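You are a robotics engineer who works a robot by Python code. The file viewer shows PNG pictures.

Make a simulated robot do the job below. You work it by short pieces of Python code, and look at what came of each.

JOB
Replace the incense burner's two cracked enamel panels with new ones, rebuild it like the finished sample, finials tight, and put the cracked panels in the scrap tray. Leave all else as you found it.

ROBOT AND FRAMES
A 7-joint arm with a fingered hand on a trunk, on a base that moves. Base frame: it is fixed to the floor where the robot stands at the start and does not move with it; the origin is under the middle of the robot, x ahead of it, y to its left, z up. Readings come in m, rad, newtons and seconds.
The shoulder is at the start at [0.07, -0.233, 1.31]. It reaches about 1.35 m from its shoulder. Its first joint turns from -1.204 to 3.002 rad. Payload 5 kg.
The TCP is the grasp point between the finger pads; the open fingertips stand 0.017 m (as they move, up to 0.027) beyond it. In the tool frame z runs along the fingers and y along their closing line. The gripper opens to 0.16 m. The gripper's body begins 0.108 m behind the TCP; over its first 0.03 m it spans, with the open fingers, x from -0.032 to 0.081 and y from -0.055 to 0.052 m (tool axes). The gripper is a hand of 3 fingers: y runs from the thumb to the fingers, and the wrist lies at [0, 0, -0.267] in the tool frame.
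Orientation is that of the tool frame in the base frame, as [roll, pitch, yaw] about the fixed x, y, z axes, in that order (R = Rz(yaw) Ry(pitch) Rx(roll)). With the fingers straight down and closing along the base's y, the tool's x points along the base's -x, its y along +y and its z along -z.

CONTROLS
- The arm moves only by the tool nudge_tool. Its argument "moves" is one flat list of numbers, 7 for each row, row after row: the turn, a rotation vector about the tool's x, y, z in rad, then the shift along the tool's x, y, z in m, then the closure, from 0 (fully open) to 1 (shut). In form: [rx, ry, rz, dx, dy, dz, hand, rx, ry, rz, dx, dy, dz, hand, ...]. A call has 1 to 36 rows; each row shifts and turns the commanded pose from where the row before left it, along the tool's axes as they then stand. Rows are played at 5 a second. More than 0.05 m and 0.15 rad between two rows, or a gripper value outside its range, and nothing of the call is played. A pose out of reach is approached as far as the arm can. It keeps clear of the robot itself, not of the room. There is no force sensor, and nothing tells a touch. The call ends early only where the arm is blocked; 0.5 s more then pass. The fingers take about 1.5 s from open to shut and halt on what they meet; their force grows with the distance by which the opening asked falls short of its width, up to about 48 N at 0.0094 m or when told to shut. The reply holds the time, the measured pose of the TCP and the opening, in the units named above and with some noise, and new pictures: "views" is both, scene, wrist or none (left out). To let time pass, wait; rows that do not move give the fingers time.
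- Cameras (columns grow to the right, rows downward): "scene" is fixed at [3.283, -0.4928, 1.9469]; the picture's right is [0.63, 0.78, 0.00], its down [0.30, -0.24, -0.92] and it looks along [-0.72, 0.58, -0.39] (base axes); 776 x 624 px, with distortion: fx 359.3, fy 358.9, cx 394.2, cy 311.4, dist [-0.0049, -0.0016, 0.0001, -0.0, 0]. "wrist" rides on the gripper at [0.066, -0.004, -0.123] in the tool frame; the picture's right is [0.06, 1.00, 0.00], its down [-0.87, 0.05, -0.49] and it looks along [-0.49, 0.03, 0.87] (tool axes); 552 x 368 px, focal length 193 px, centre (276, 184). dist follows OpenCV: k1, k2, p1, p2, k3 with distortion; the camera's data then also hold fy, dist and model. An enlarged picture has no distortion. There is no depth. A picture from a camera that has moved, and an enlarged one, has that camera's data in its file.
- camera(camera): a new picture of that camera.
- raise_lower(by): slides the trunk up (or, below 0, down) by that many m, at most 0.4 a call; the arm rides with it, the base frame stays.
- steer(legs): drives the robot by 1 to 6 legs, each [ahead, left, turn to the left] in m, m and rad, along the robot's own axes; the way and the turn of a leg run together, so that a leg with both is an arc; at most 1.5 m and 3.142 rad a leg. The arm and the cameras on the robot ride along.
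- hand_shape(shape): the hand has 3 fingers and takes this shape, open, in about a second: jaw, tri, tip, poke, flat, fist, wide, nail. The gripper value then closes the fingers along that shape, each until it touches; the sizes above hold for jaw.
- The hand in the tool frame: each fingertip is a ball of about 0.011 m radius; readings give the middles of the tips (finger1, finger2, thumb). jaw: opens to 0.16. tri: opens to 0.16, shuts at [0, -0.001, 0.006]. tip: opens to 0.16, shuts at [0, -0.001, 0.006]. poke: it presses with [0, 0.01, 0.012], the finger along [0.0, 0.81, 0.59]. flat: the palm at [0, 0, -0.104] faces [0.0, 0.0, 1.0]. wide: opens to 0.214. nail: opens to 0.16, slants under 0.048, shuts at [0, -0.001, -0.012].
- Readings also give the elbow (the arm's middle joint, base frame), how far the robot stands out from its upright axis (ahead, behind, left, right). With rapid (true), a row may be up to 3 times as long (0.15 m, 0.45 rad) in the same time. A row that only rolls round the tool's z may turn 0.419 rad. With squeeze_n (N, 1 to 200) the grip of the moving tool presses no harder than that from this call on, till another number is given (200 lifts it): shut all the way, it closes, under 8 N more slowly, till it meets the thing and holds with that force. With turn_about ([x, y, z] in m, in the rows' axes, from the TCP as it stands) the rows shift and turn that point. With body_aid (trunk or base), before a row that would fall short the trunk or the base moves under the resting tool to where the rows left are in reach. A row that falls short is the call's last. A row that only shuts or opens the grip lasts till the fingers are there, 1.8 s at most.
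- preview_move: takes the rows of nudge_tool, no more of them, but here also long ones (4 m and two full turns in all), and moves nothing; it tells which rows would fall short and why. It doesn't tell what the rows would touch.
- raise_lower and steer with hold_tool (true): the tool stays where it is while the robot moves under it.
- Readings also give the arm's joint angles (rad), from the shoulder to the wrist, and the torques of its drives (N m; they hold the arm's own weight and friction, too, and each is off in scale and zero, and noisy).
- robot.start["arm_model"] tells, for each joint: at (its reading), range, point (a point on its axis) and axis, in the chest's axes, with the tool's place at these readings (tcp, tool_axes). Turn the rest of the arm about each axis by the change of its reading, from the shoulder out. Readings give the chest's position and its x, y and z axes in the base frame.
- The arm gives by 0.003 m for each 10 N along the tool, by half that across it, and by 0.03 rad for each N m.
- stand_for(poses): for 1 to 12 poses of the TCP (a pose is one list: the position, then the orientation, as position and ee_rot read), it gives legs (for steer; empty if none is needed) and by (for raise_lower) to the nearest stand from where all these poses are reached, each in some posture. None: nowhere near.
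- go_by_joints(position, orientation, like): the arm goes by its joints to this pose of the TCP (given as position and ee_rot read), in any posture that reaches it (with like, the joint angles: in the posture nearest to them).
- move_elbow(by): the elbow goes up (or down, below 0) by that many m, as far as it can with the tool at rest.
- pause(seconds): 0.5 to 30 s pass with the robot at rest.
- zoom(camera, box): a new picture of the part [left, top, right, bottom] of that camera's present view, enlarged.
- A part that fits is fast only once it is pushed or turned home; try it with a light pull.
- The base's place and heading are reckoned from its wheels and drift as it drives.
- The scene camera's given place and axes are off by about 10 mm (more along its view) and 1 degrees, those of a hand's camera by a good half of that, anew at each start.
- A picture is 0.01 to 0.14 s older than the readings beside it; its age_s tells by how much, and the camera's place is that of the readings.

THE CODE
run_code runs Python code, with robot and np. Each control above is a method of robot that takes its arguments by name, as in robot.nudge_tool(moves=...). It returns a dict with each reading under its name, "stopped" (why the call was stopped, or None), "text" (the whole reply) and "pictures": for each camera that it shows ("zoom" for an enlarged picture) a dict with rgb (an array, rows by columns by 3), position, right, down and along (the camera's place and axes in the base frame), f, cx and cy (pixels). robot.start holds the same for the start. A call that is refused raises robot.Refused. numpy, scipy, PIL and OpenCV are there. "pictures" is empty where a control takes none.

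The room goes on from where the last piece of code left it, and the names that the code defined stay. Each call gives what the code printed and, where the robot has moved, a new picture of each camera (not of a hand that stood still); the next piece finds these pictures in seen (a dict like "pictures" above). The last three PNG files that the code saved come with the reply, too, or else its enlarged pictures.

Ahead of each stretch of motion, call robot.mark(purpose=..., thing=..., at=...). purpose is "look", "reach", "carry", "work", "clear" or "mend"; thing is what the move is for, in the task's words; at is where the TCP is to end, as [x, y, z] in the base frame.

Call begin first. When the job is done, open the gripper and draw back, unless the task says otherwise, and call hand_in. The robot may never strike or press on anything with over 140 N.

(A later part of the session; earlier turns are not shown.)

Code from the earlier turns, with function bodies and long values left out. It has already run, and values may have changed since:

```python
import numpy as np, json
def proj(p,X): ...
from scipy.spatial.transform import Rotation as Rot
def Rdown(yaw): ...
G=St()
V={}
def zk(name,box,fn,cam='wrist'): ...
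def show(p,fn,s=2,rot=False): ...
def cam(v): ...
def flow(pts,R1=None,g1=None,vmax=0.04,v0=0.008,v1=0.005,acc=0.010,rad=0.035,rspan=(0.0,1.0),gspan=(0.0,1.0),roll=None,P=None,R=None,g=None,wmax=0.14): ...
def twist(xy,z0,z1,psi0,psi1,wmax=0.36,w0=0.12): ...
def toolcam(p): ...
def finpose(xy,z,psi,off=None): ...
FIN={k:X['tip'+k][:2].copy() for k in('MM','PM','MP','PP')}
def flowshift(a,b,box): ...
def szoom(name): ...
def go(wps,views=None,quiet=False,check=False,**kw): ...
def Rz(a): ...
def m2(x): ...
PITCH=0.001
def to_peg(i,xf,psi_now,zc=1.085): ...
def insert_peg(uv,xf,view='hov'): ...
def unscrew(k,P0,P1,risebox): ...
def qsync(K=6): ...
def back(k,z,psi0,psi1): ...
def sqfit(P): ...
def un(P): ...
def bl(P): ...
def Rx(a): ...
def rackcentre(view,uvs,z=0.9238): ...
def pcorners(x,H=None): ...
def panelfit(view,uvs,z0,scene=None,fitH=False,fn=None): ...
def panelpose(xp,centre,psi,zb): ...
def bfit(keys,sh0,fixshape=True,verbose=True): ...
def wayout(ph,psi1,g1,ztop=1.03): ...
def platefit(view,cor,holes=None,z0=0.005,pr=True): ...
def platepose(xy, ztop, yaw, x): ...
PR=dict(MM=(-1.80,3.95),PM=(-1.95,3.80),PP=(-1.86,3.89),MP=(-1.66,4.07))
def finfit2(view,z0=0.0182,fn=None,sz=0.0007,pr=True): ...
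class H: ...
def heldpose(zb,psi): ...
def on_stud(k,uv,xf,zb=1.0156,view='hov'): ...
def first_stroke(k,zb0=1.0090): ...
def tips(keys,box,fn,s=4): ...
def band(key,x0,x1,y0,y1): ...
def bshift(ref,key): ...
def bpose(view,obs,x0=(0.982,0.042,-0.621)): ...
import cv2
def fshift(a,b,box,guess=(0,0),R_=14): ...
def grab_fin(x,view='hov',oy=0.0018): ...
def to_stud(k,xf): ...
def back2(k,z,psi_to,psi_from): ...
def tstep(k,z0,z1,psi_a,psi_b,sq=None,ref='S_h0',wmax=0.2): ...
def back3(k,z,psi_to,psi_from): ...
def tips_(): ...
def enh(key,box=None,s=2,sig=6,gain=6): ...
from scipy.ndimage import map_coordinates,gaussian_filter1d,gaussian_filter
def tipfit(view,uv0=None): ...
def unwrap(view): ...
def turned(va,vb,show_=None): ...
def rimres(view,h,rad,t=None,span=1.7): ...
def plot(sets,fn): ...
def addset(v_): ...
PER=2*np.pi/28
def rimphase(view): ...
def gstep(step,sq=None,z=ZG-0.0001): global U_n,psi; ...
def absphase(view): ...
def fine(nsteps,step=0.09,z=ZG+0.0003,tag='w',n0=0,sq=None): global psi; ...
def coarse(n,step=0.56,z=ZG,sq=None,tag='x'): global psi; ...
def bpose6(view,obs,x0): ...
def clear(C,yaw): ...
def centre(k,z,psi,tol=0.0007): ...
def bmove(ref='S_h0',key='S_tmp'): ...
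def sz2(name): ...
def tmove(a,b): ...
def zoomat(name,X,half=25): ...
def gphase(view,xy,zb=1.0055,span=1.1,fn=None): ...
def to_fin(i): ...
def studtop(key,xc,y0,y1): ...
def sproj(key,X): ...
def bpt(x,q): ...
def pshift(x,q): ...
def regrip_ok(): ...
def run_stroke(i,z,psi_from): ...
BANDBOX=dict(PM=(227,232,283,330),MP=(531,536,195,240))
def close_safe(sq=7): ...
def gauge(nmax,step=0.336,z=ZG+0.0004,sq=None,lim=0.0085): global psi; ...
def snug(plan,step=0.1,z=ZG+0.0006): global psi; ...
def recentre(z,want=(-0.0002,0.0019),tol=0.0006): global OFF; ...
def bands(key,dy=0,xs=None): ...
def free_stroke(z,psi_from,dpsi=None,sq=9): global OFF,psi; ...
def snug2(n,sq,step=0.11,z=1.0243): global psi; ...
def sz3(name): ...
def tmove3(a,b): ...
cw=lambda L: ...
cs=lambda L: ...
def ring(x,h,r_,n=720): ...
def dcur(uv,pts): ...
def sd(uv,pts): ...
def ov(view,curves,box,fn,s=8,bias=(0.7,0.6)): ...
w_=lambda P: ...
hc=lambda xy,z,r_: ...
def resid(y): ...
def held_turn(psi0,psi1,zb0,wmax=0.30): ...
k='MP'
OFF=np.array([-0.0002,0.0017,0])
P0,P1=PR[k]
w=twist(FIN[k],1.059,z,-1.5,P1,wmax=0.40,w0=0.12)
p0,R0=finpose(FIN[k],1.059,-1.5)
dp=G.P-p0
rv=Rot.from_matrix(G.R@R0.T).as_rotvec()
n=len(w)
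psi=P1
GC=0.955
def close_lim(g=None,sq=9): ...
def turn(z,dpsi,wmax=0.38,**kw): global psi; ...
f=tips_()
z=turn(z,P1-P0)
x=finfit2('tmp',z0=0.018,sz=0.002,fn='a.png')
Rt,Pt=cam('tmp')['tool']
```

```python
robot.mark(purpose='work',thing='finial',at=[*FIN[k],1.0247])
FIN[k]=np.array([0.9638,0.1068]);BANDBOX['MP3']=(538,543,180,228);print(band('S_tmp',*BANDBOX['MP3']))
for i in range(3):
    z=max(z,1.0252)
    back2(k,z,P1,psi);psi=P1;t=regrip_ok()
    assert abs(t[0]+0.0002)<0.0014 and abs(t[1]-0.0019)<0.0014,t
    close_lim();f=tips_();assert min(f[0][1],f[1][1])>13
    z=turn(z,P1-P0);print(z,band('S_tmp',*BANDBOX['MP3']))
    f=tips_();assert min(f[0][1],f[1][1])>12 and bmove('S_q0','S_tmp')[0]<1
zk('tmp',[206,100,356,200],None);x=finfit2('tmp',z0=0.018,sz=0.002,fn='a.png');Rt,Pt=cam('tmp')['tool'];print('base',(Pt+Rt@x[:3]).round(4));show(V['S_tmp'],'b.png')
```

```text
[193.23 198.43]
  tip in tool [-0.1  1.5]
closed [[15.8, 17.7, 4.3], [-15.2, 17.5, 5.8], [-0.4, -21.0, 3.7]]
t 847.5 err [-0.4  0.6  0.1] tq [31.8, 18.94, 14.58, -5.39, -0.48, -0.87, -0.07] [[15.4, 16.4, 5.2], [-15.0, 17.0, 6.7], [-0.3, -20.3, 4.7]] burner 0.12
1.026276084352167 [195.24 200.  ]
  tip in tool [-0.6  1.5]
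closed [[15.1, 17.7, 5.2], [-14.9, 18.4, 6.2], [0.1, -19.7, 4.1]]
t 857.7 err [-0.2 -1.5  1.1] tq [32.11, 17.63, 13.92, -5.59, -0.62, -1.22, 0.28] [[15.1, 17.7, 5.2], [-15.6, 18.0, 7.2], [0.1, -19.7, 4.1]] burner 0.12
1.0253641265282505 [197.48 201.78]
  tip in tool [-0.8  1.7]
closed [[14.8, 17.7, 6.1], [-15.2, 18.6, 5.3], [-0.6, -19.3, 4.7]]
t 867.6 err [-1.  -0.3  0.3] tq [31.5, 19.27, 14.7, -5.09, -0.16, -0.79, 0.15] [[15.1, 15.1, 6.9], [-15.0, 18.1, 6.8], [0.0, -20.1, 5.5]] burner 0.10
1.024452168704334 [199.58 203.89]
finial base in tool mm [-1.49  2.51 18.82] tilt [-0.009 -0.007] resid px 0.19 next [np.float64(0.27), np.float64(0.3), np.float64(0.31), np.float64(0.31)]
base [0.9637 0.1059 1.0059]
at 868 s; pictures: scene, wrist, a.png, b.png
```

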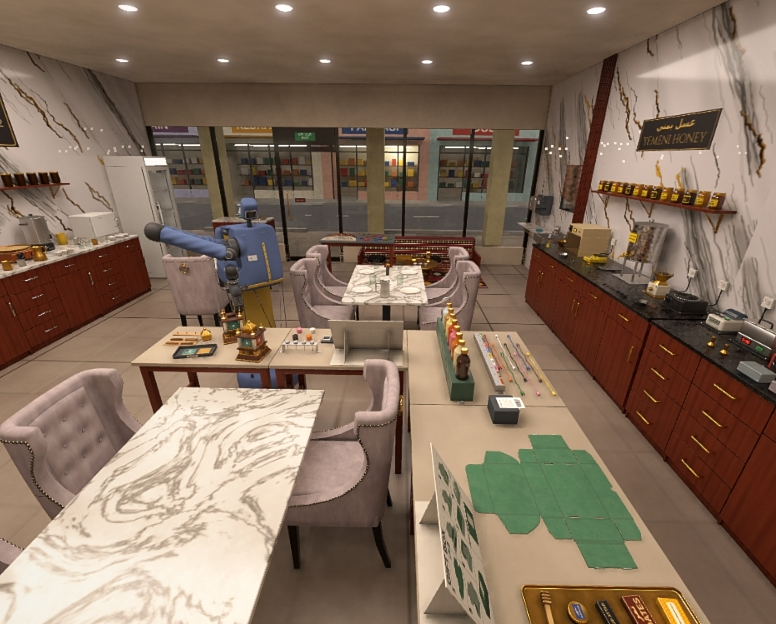

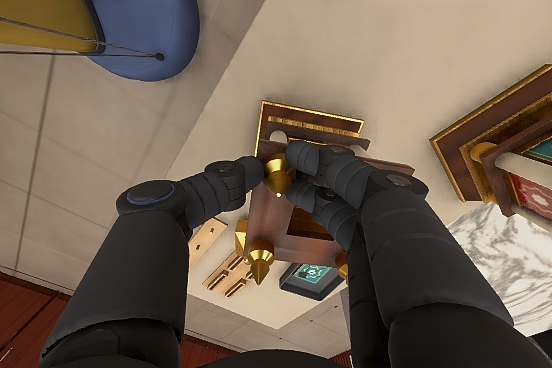

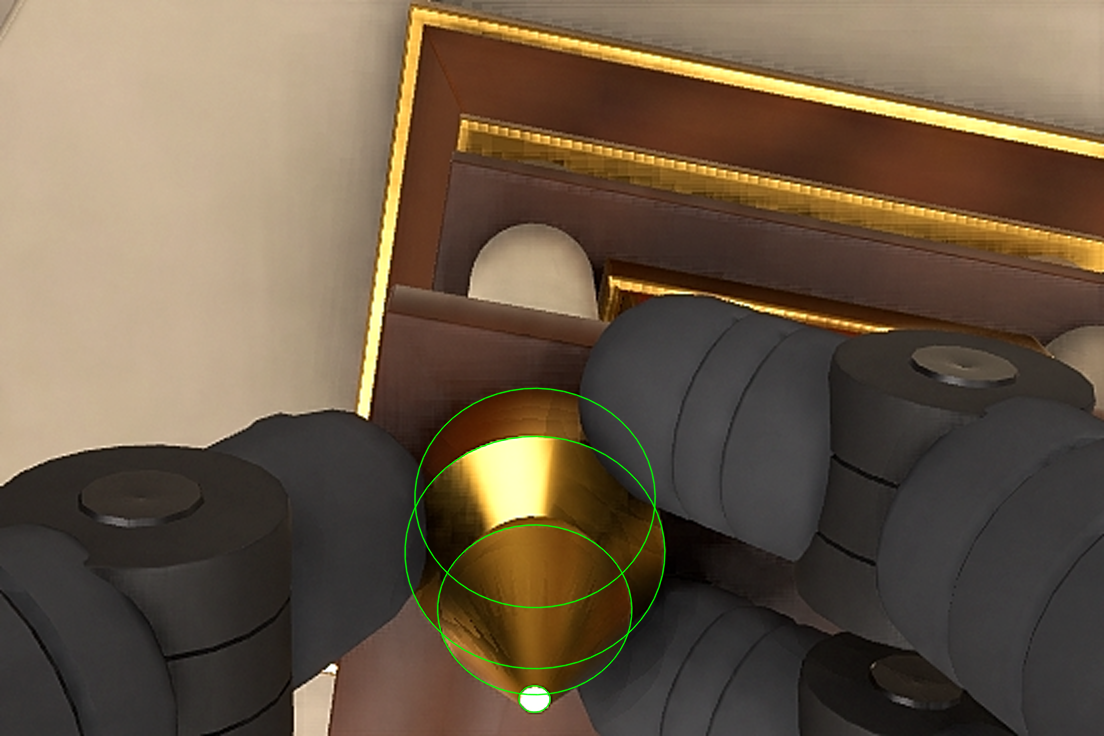

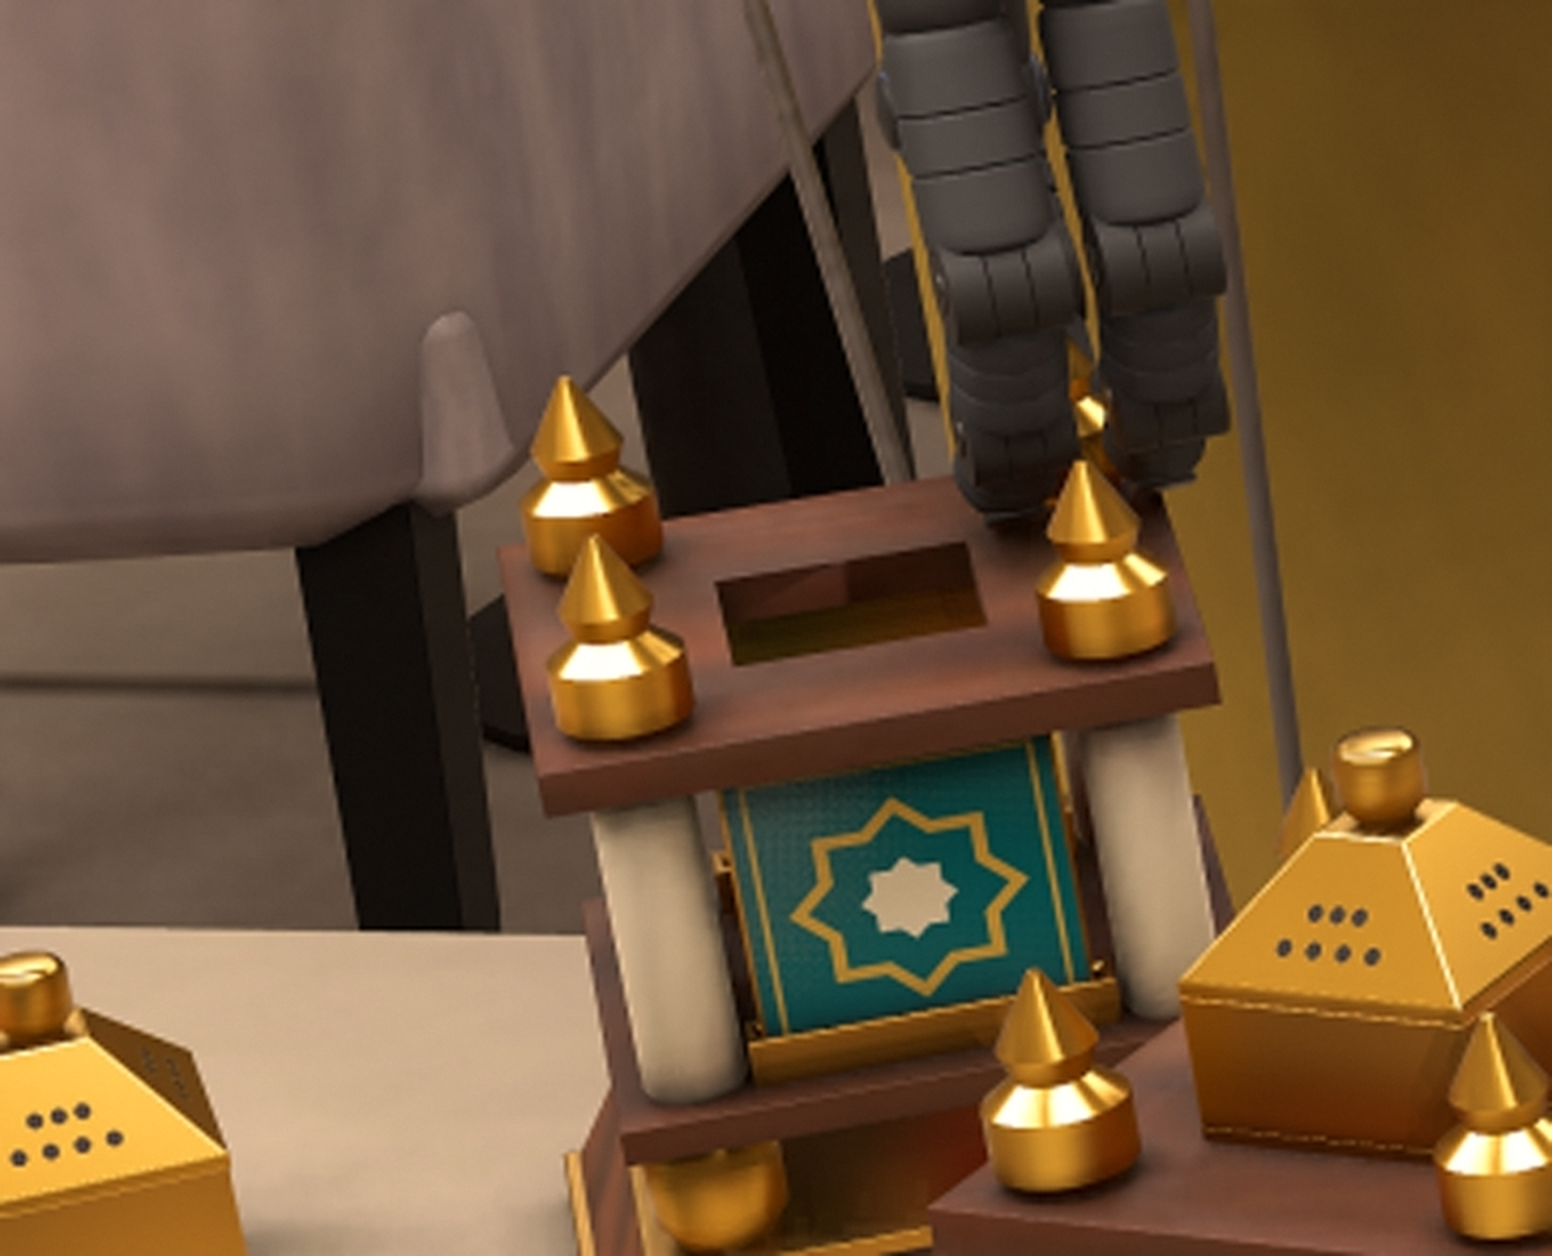

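```python
robot.mark(purpose='work',thing='finial',at=[*FIN[k],1.0245])
z=1.0247;back2(k,z,P1,psi);psi=P1
t,ax=recentre(z,want=(-0.0004,0.0018),tol=0.0008);szoom('S_h0');V['S_q0']=V['S_h0']
close_lim(0.97,14);f=tips_();assert min(f[0][1],f[1][1])>12
z=turn(z,2.4,wmax=0.32);f=tips_();assert min(f[0][1],f[1][1])>11 and bmove('S_q0','S_tmp')[0]<1
show(V['S_tmp'],'b.png')
res=snug([14,14]);print(res,psi);show(V['f1'],'a.png')
```

```text
tip in tool [0.3 2.5]
  axis vs FIN [1.  0.2]
closed [[15.1, 17.2, 4.8], [-14.9, 17.9, 5.3], [0.3, -18.6, 3.9]]
t 876.1 err [ 1.  -1.9  1. ] tq [32.81, 21.45, 14.44, -1.86, 2.0, 1.04, 0.36] [[14.9, 15.4, 4.8], [-15.2, 19.4, 5.9], [0.2, -17.7, 4.0]] burner 0.02
sq 14 psi 1.57 finial -0.081 sum -0.081 (6, 18, np.float64(0.1)) fingers [15.0, 20.7, -17.7] tq 0.19 burner 0.03
no rim [[0.0148, 0.0144, 0.0037], [-0.0151, 0.0207, 0.0064], [0.0002, -0.0177, 0.004]] [(0.04, -0.05), (0.07, -0.08), (0.02, -0.13)]
grip 1.4700000000000002
at 877 s; pictures: scene, wrist, b.png, a.png
```

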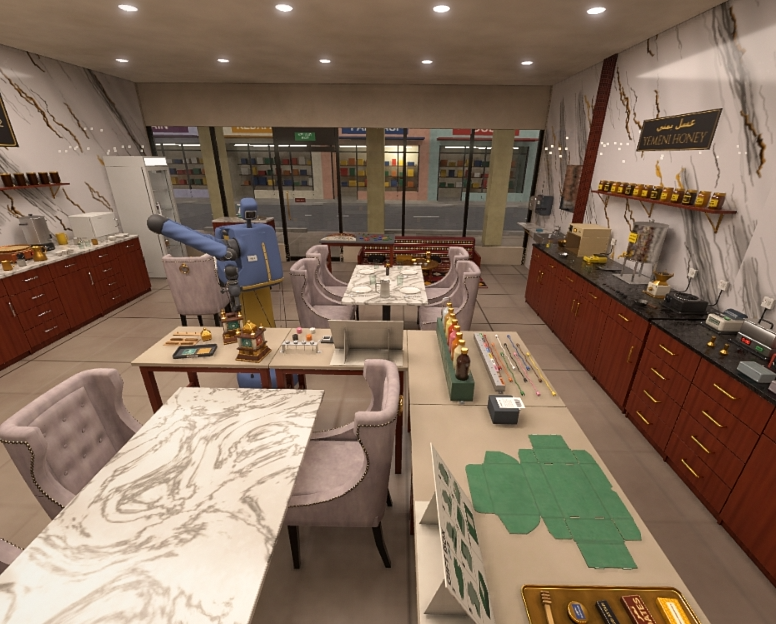

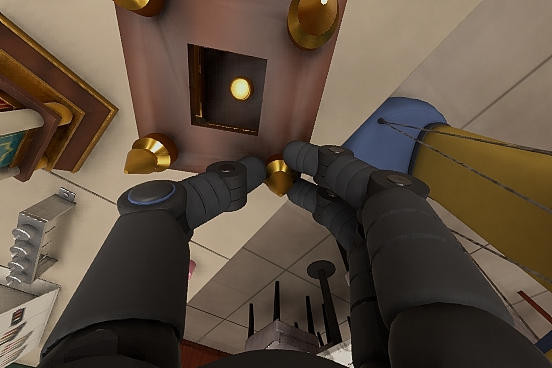

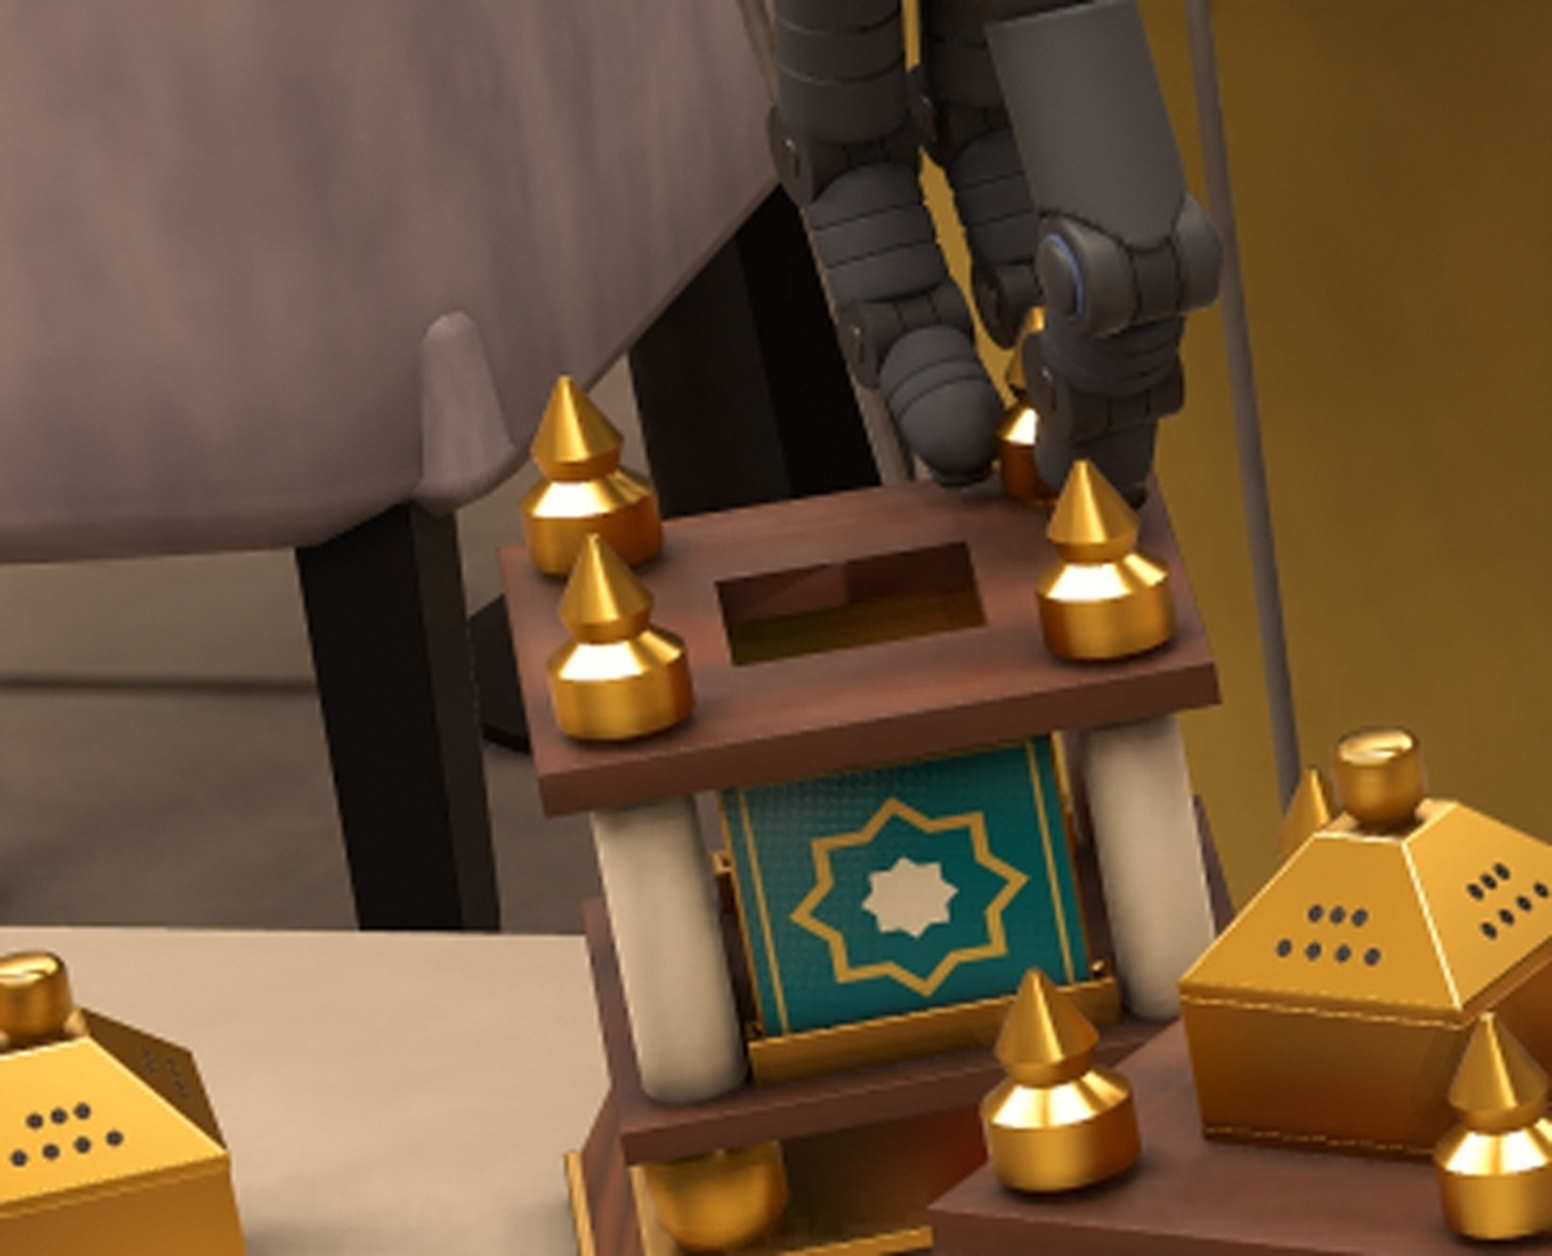

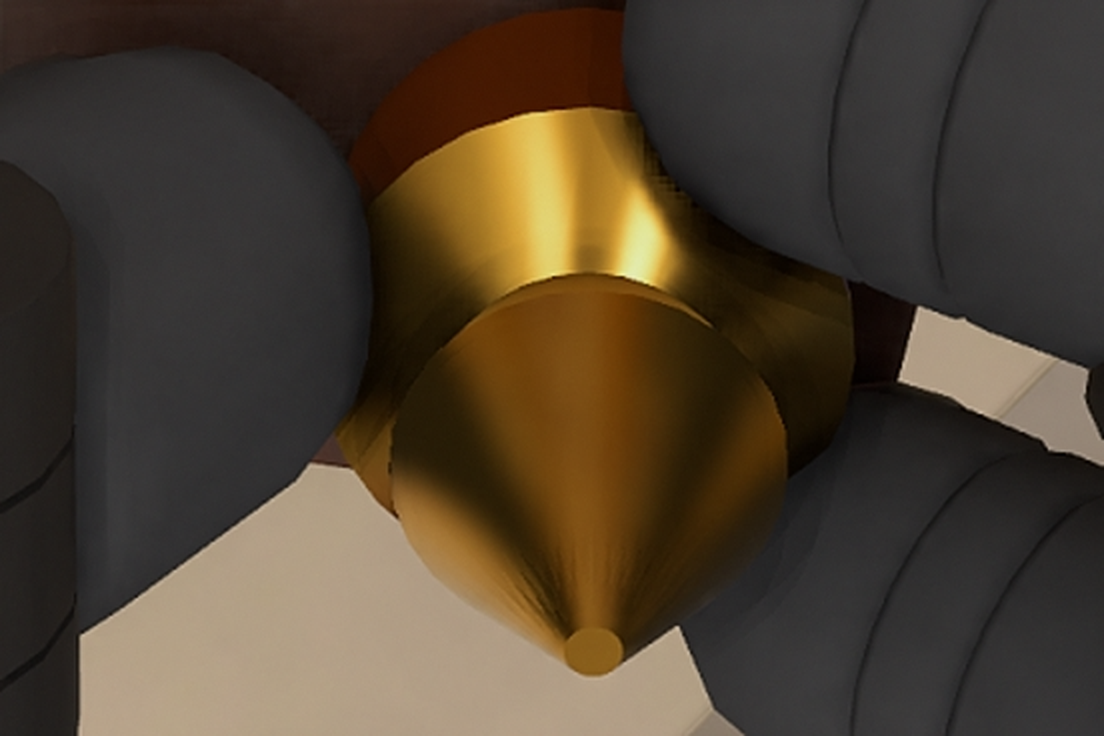

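```python
print(tipfit('f0'),tipfit('f1')); print(G.last['position'],G.P,G.last['joint torques'])
```

```text
[ 0.0012  0.005  -0.0241] [-0.0012  0.0033 -0.0241]
[0.9657, 0.1035, 1.025] [0.9663 0.1068 1.0242] [31.91, 22.07, 16.91, -1.74, 2.83, 0.63, 0.44]
at 877 s; pictures: none, as the robot has not moved
```

```python
def rim2(view,fn=None):
    p=V[view];tc=toolcam(p);g=np.log(p['rgb'].astype(np.float32)+12);g=np.stack([cv2.GaussianBlur(g[...,i],(0,0),0.8) for i in range(3)])
    zr=0.0187-0.01654;rad=0.01291
    def prof(c,a,dr):
        A,D=np.meshgrid(a,dr);uv=proj(tc,np.c_[c[0]+(rad+D.ravel())*np.cos(A.ravel()),c[1]+(rad+D.ravel())*np.sin(A.ravel()),np.full(A.size,zr)])
        S=np.array([map_coordinates(g[i],uv.T[::-1],order=1,mode='nearest').reshape(A.shape) for i in range(3)]);return S
    a=np.radians(np.arange(-50,8,2.));best=[]
    for x in np.arange(-0.004,0.0025,0.0002):
        for y in np.arange(-0.001,0.0055,0.0003):
            S=prof((x,y),a,np.array([-0.0002,0.0002]));e=(S[1,0]-S[1,1]);best.append((np.sqrt(np.clip(e,0,None)).mean(),x,y))
    c=np.array(max(best)[1:]);a=np.radians(np.arange(-58,20,0.5));dr=np.linspace(-0.0006,0.0006,61)
    S=prof(c,a,dr);D=np.clip(-np.gradient(S[1],axis=0),0,None);i=D.argmax(0).clip(7,53);o=[];q=[]
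    for j in range(len(a)):
        ww=D[i[j]-7:i[j]+8,j];q.append(ww.max());ww=np.clip(ww-0.5*ww.max(),0,None);o.append((ww*dr[i[j]-7:i[j]+8]).sum()/(ww.sum()+1e-9))
    o=np.array(o);q=np.array(q);w0=(q>0.35*np.median(q))&(np.abs(o)<0.0004);A_=np.c_[np.ones(len(a)),np.cos(a),np.sin(a)];res_=[]
    for ph in np.arange(0,PER,0.003):
        s=rad*np.cos(PER/2)/np.cos((a-ph)%PER-PER/2)-rad;wt=w0*1.
        for it in range(5):
            res=o-s-A_@np.linalg.lstsq(A_*wt[:,None],(o-s)*wt,rcond=None)[0];wt=w0/np.sqrt(1+(res/0.00002)**2)**1.5
        res_.append((np.log(1+(res[w0]/0.00002)**2).mean(),ph))
    res_.sort();Rt,Pt=cam(view)['tool'];ps=np.arctan2(-Rt[1,0],-Rt[0,0])
    return res_[0][1],ps,round(res_[0][0],2),round(res_[-1][0],2),(c*1000).round(1)
for v_ in ('c0','f0','f1'):
    print(v_,rim2(v_))
    try: print('   old',rimphase(v_))
    except Exception as e: print('   old fails')
```

```text
c0 (np.float64(0.21), np.float64(-2.213244948128752), np.float64(0.25), np.float64(1.62), array([-0.2,  2.3]))
   old (np.float64(0.042), 9, 46, np.float64(0.58))
f0 (np.float64(0.075), np.float64(1.672264198522114), np.float64(0.25), np.float64(1.54), array([-1.2,  3.2]))
   old (np.float64(0.021), 5, 15, np.float64(0.05))
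f1 (np.float64(0.168), np.float64(1.471496613873759), np.float64(0.25), np.float64(1.5), array([-1.8,  3.5]))
   old fails
at 877 s; pictures: none, as the robot has not moved
```

```python
def snug3(plan,step=0.15,z=1.0244):
    global psi
    zk('f0',[248,153,308,201],None);q=rim2('f0');a0=q[1]-q[0];tot=0;stuck=0
    for sq in plan:
        if psi-step<PR[k][0]: return 'range'
        p,R=finpose(FIN[k],z,psi-step);psi-=step;r=go([dict(p=p,R=R,n=1)],quiet=True,squeeze_n=sq,rapid=True);f=r['fingertips']
        zk('f1',[248,153,308,201],None);szoom('S_tmp');m,b=bmove();q=rim2('f1');a=q[1]-q[0]
        d=(a-a0+step/2+PER/2)%PER-PER/2-step/2;a0=a;tot+=d
        print('sq',sq,'psi %.2f finial %+.3f sum %+.3f'%(psi,d,tot),q[2:],'fingers',[round(u[1]*1000,1) for u in f],'err',((np.array(r['position'])-G.P)*1000).round(1),'tq',r['joint torques'][6],'burner %.2f'%m)
        if m>0.9: return 'burner'
        if min(f[0][1],f[1][1])<0.011: return 'grip'
        stuck=stuck+1 if (d>-0.025 and sq>=20) else 0
        if stuck>=2: return 'stuck'
    return 'more'
robot.mark(purpose='work',thing='finial',at=[*FIN[k],1.0244])
print(snug3([20]*8),psi);show(V['f1'],'a.png')
```

```text
sq 20 psi 1.32 finial -0.098 sum -0.098 (np.float64(0.22), np.float64(1.39), array([-2. ,  3.5])) fingers [14.4, 20.7, -17.7] err [-0.8 -3.1  0.5] tq 0.44 burner 2.34
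burner 1.3200000000000003
at 878 s; pictures: scene, wrist, a.png
```

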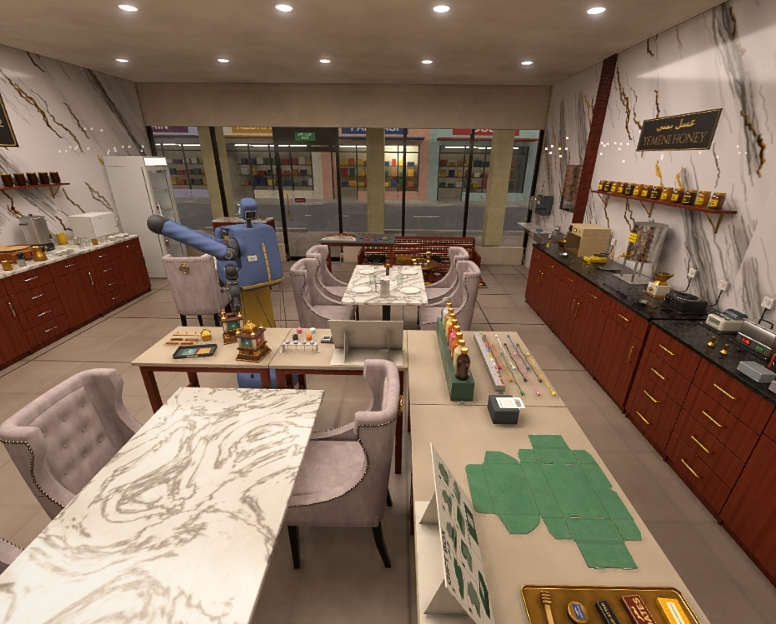

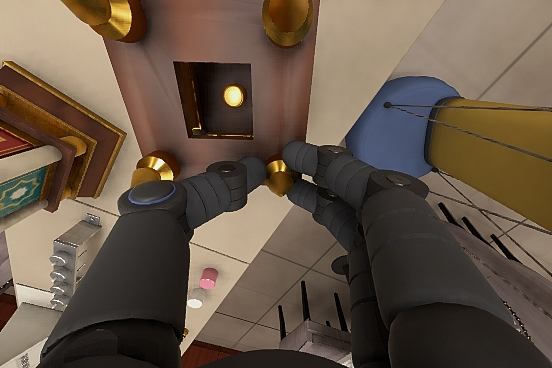

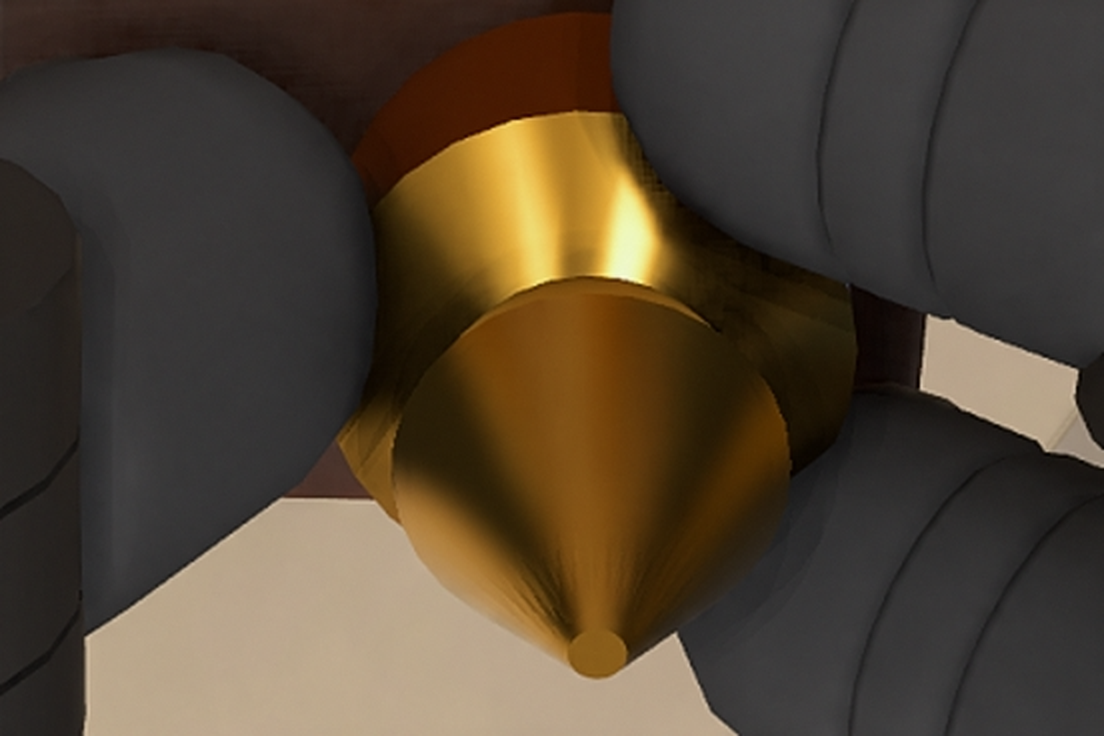

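```python
boxes={'MMtip':(262,183,315,235),'PMtip':(275,262,330,315),'PPtip':(520,235,572,280),'star':(395,400,515,500),'foot':(325,575,395,625)}
for n_,b_ in boxes.items(): print(n_,flowshift(V['S_h0'],V['S_tmp'],b_))
print(G.last['joint torques'],OFF,FIN[k]);show(V['S_tmp'],'b.png')
```

```text
MMtip (np.float64(1.35), np.float64(-0.94), 0.98)
PMtip (np.float64(0.32), np.float64(-0.87), 0.99)
PPtip (np.float64(0.46), np.float64(-0.31), 0.99)
star (np.float64(0.29), np.float64(-0.33), 0.99)
foot (np.float64(0.36), np.float64(-0.72), 1.0)
[31.84, 20.13, 15.79, -3.68, 2.59, 0.91, 0.44] [0.0003 0.0025 0.    ] [0.9638 0.1068]
at 878 s; pictures: b.png
```

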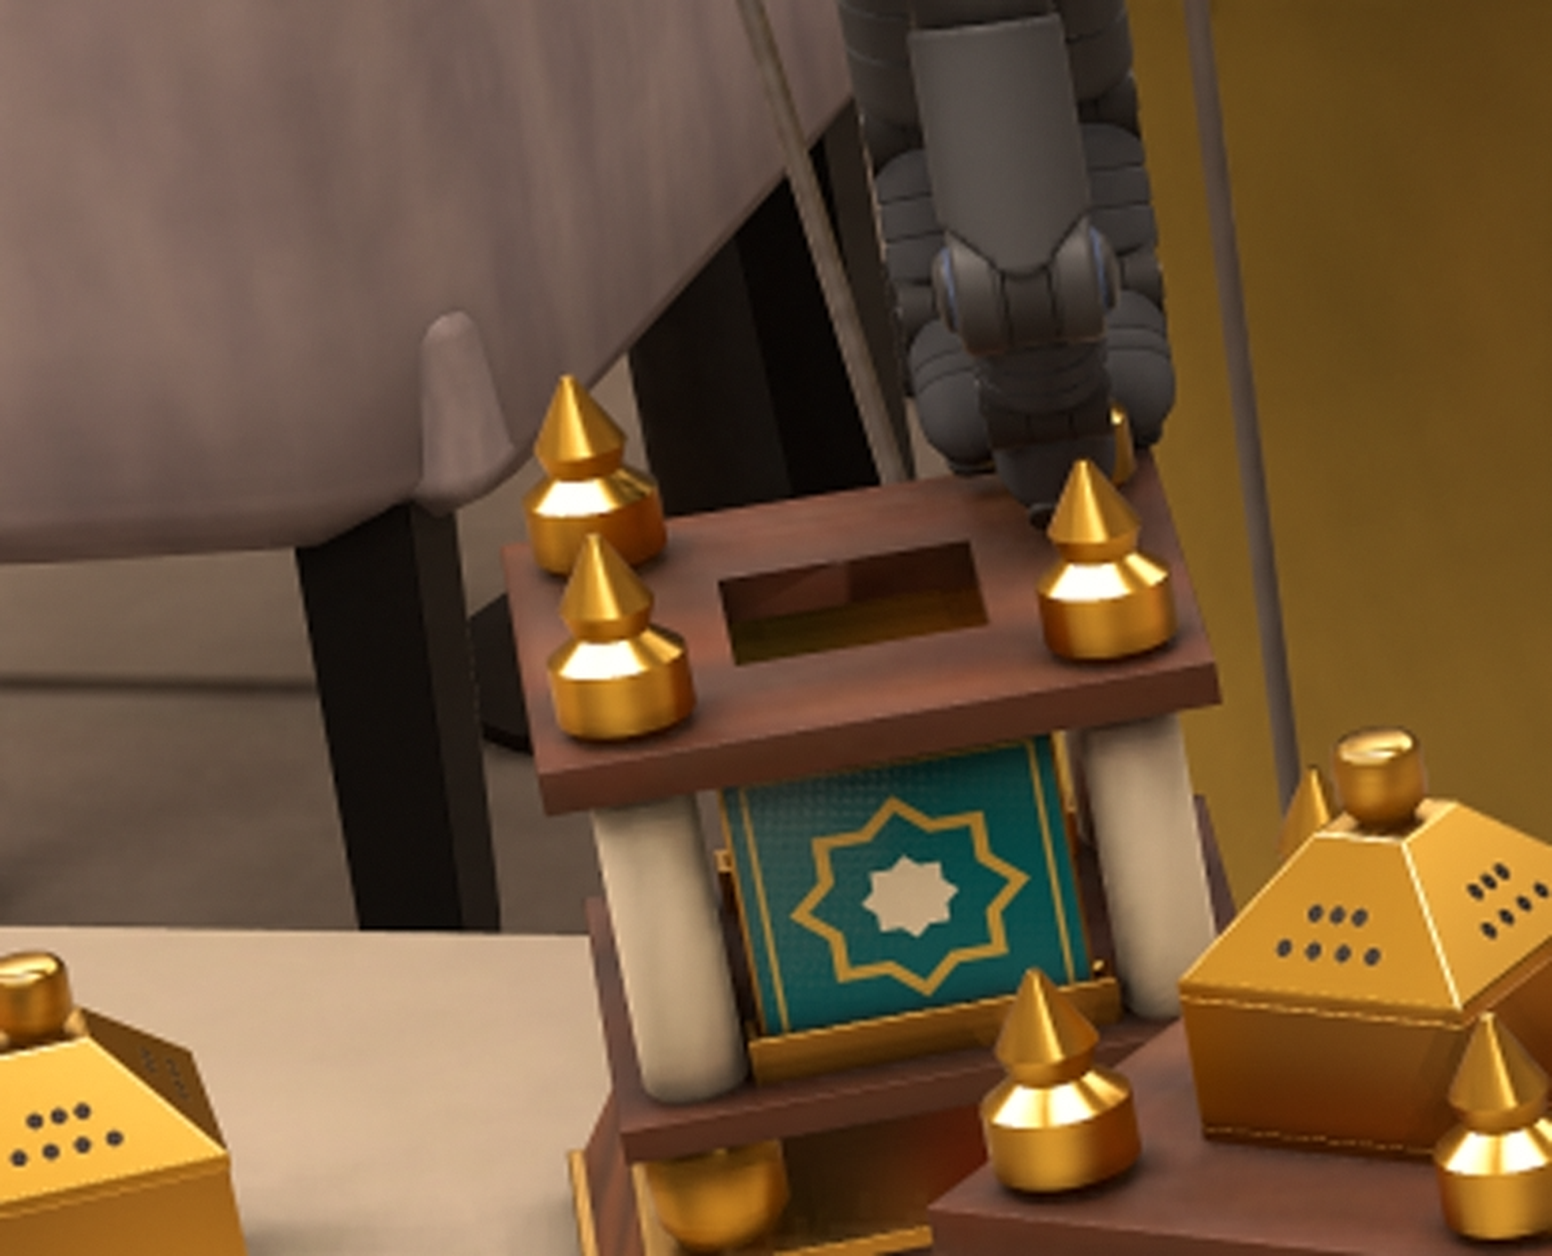

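```python
OFF=np.array([-0.0014,0.0032,0]);FIN[k]=np.array([0.9638,0.1070]);szoom('S_h0')
robot.mark(purpose='work',thing='finial',at=[*FIN[k],1.0244])
print(snug3([20]*10),psi);show(V['f1'],'a.png')
```

```text
sq 20 psi 1.17 finial -0.008 sum -0.008 (np.float64(0.23), np.float64(1.56), array([-3.2,  3.5])) fingers [13.1, 20.7, -16.8] err [ 0.2 -2.9  0.7] tq 0.3 burner 0.04
sq 20 psi 1.02 finial +0.005 sum -0.003 (np.float64(0.24), np.float64(1.47), array([-3. ,  3.5])) fingers [13.0, 20.7, -17.4] err [ 0.4 -1.9 -0.5] tq 0.34 burner 0.06
stuck 1.0200000000000005
at 879 s; pictures: scene, wrist, a.png
```

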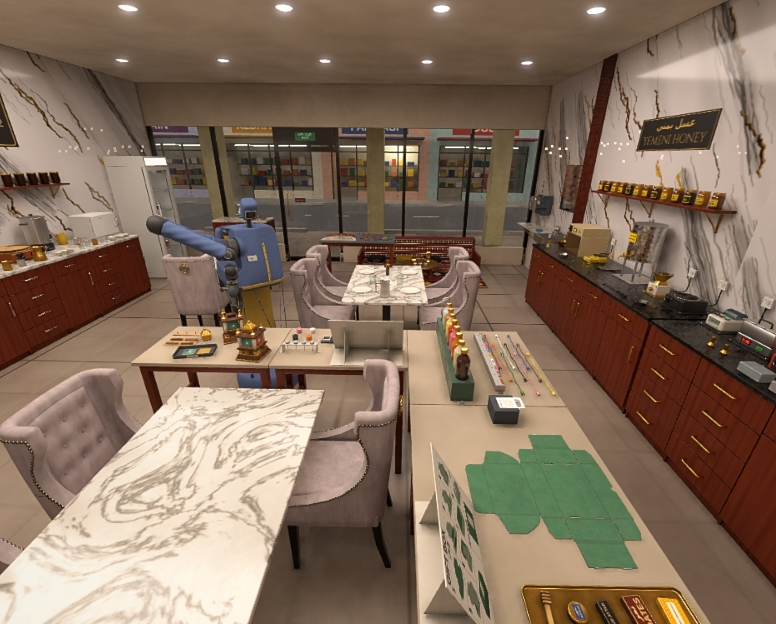

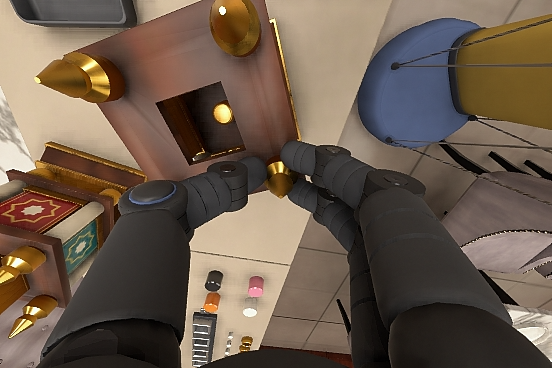

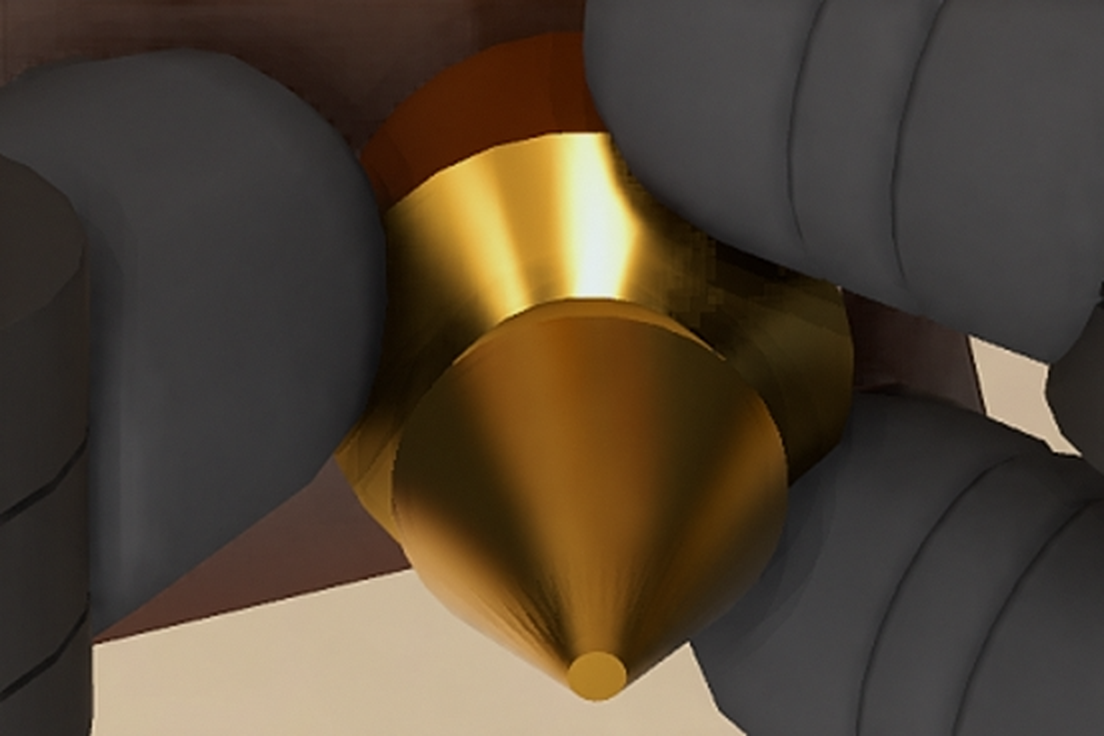

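```python
robot.mark(purpose='work',thing='finial',at=[*FIN[k],1.0244])
OFF=np.array([0.0004,0.0020,0]);p,R=finpose(FIN[k],1.0246,psi)
go([dict(g=0.82,n=1)],quiet=True);go([dict(p=p,R=R,n=1)],quiet=True)
zk('c0',[248,153,308,201],None);q=rim2('c0');print(q,tips_());c_=q[4]/1000
assert abs(c_[0]-0.0003)<0.0013 and abs(c_[1]-0.002)<0.0012
szoom('S_h0');close_lim(0.975,22)
print(snug3([22]*10),psi);show(V['f1'],'a.png')
```

```text
(np.float64(0.015), np.float64(1.0256737258753246), np.float64(0.24), np.float64(1.4), array([1.2, 2.3])) [[14.6, 25.3, 5.7], [-15.0, 25.3, 6.5], [0.6, -25.8, 4.6]]
closed [[14.6, 18.2, 5.7], [-15.5, 17.6, 6.0], [0.0, -19.5, 5.3]]
sq 22 psi 0.87 finial -0.008 sum -0.008 (np.float64(0.22), np.float64(1.46), array([1.2, 2.3])) fingers [16.7, 15.0, -18.9] err [-0.2  1.1 -0.3] tq 0.3 burner 0.04
sq 22 psi 0.72 finial -0.029 sum -0.037 (np.float64(0.29), np.float64(1.47), array([1. , 2.3])) fingers [16.1, 15.0, -18.9] err [-0.   0.8 -0.4] tq 0.4 burner 0.03
sq 22 psi 0.57 finial -0.060 sum -0.097 (np.float64(0.26), np.float64(1.55), array([0.4, 2.3])) fingers [16.1, 16.2, -18.9] err [ 0.9 -1.4  0.1] tq 0.26 burner 0.02
sq 22 psi 0.42 finial +0.017 sum -0.080 (np.float64(0.32), np.float64(1.55), array([-1. ,  2.3])) fingers [14.8, 17.1, -19.2] err [-1.1 -1.   0.5] tq 0.29 burner 0.04
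sq 22 psi 0.27 finial -0.051 sum -0.131 (np.float64(0.22), np.float64(1.56), array([-1.6,  2.3])) fingers [12.7, 17.7, -19.2] err [-2.2 -0.6 -1. ] tq 0.53 burner 0.06
sq 22 psi 0.12 finial -0.115 sum -0.246 (np.float64(0.28), np.float64(1.53), array([-1.6,  2.6])) fingers [12.7, 17.7, -19.2] err [-2.4 -0.4 -1.2] tq 0.39 burner 0.05
sq 22 psi -0.03 finial -0.141 sum -0.386 (np.float64(0.48), np.float64(1.6), array([-2. ,  2.3])) fingers [12.7, 17.7, -19.2] err [-2.5 -0.4  0.3] tq 0.47 burner 0.07
sq 22 psi -0.18 finial +0.025 sum -0.361 (np.float64(0.29), np.float64(1.47), array([-3. ,  2.9])) fingers [12.0, 19.3, -18.2] err [-1.3  0.3 -0.1] tq 0.12 burner 2.84
burner -0.17999999999999963
at 887 s; pictures: scene, wrist, a.png
```

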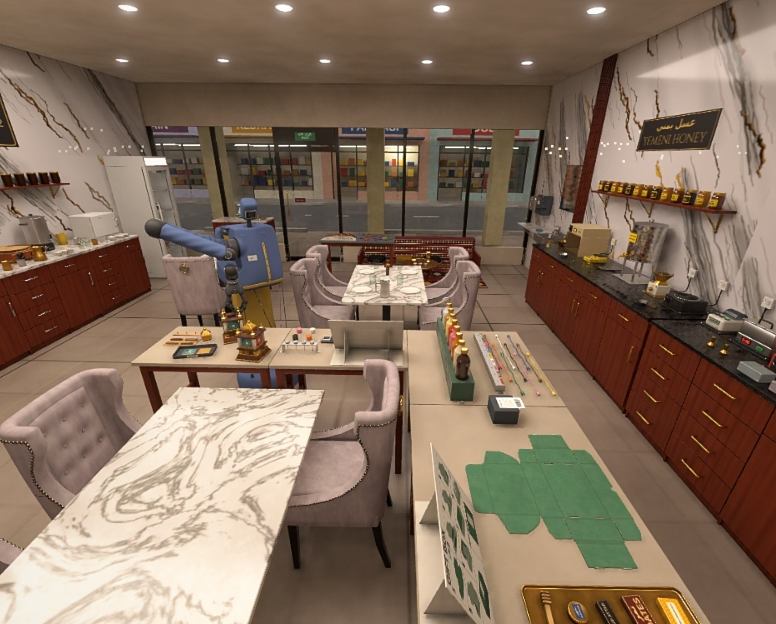

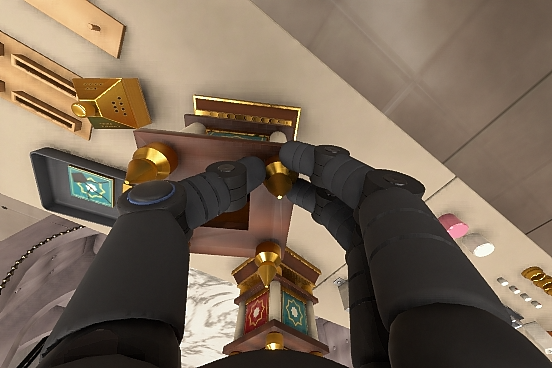

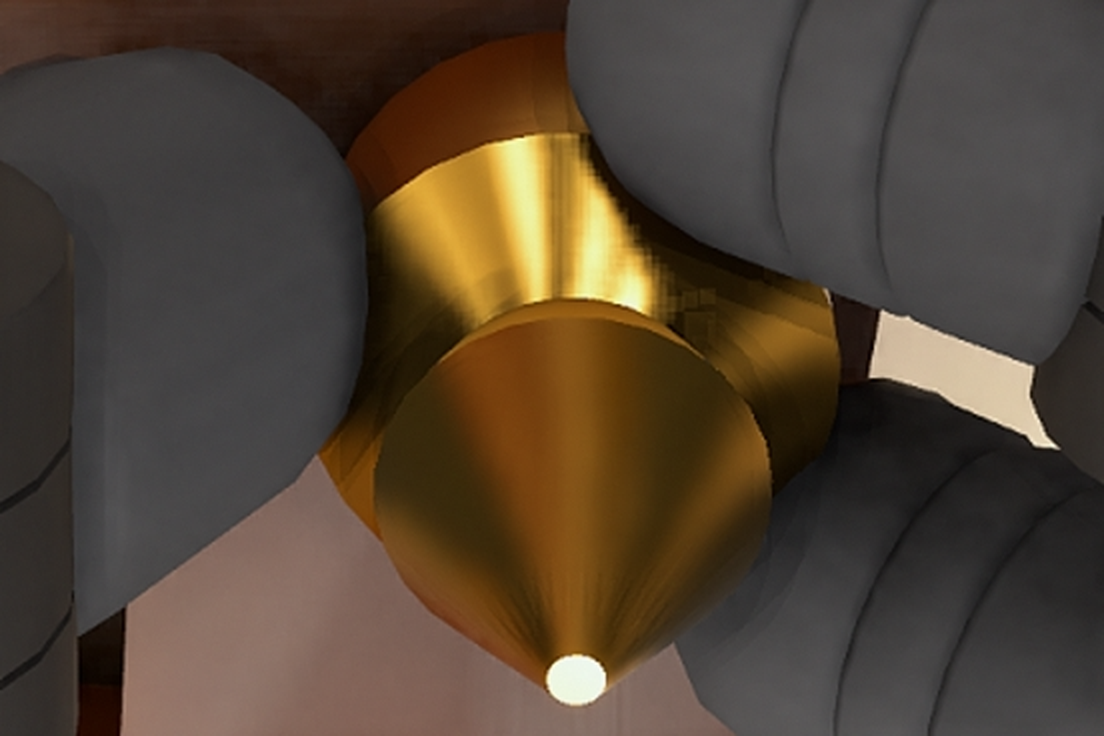

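```python
robot.mark(purpose='clear',thing='finial',at=[*FIN[k],1.08])
go([dict(g=0.77,n=1)],quiet=True);qsync()
zk('c0',[248,153,308,201],None);qMP=rim2('c0');print(qMP);V['cMP']=V['c0']
C0=np.array([0.9986,0.0524]);y0=-0.21;Rg=Rdown(y0);pg=np.array([*C0,1.0050])+Rg@np.array([0,0.001,0])
robot.mark(purpose='mend',thing='incense burner',at=list(pg))
w=flow([[G.P[0],G.P[1],1.086],[pg[0],pg[1],1.086],pg+[0,0,0.06]],R1=Rg,g1=0.05,vmax=0.02,v0=0.006,v1=0.005,acc=0.005,rad=0.014,gspan=(0.36,0.85),rspan=(0.3,0.9))+[dict(n=1)]
for a in w[:-1]: print(a['p'].round(3),round(a['g'],2))
r=go(w,check=True);print(tips_())
zk('Rk1',[106,30,446,257],None);show(V['Rk1'],'a.png');szoom('S_v1');show(V['S_v1'],'b.png')
```

```text
(np.float64(0.048), np.float64(-0.1799773117314672), np.float64(0.19), np.float64(1.44), array([-0.8,  2.3]))
[0.964 0.105 1.033] 0.77
[0.964 0.105 1.046] 0.77
[0.964 0.105 1.064] 0.77
[0.966 0.102 1.083] 0.66
[0.976 0.087 1.086] 0.44
[0.987 0.07  1.086] 0.23
[0.996 0.057 1.083] 0.05
[0.999 0.053 1.072] 0.05
[0.999 0.053 1.065] 0.05
t 891.8 pos [0.9973 0.0528 1.0665] err mm [-1.5 -0.6  1.5] rot err [-0.002  0.     0.   ] w 0.1509 q [-0.677, 2.211, 0.62, 2.087, -1.185, 0.333, 1.243]
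[[14.1, 85.7, 5.9], [-15.3, 86.0, 6.2], [0.0, -88.7, 5.4]]
at 892 s; pictures: scene, wrist, a.png, b.png
```

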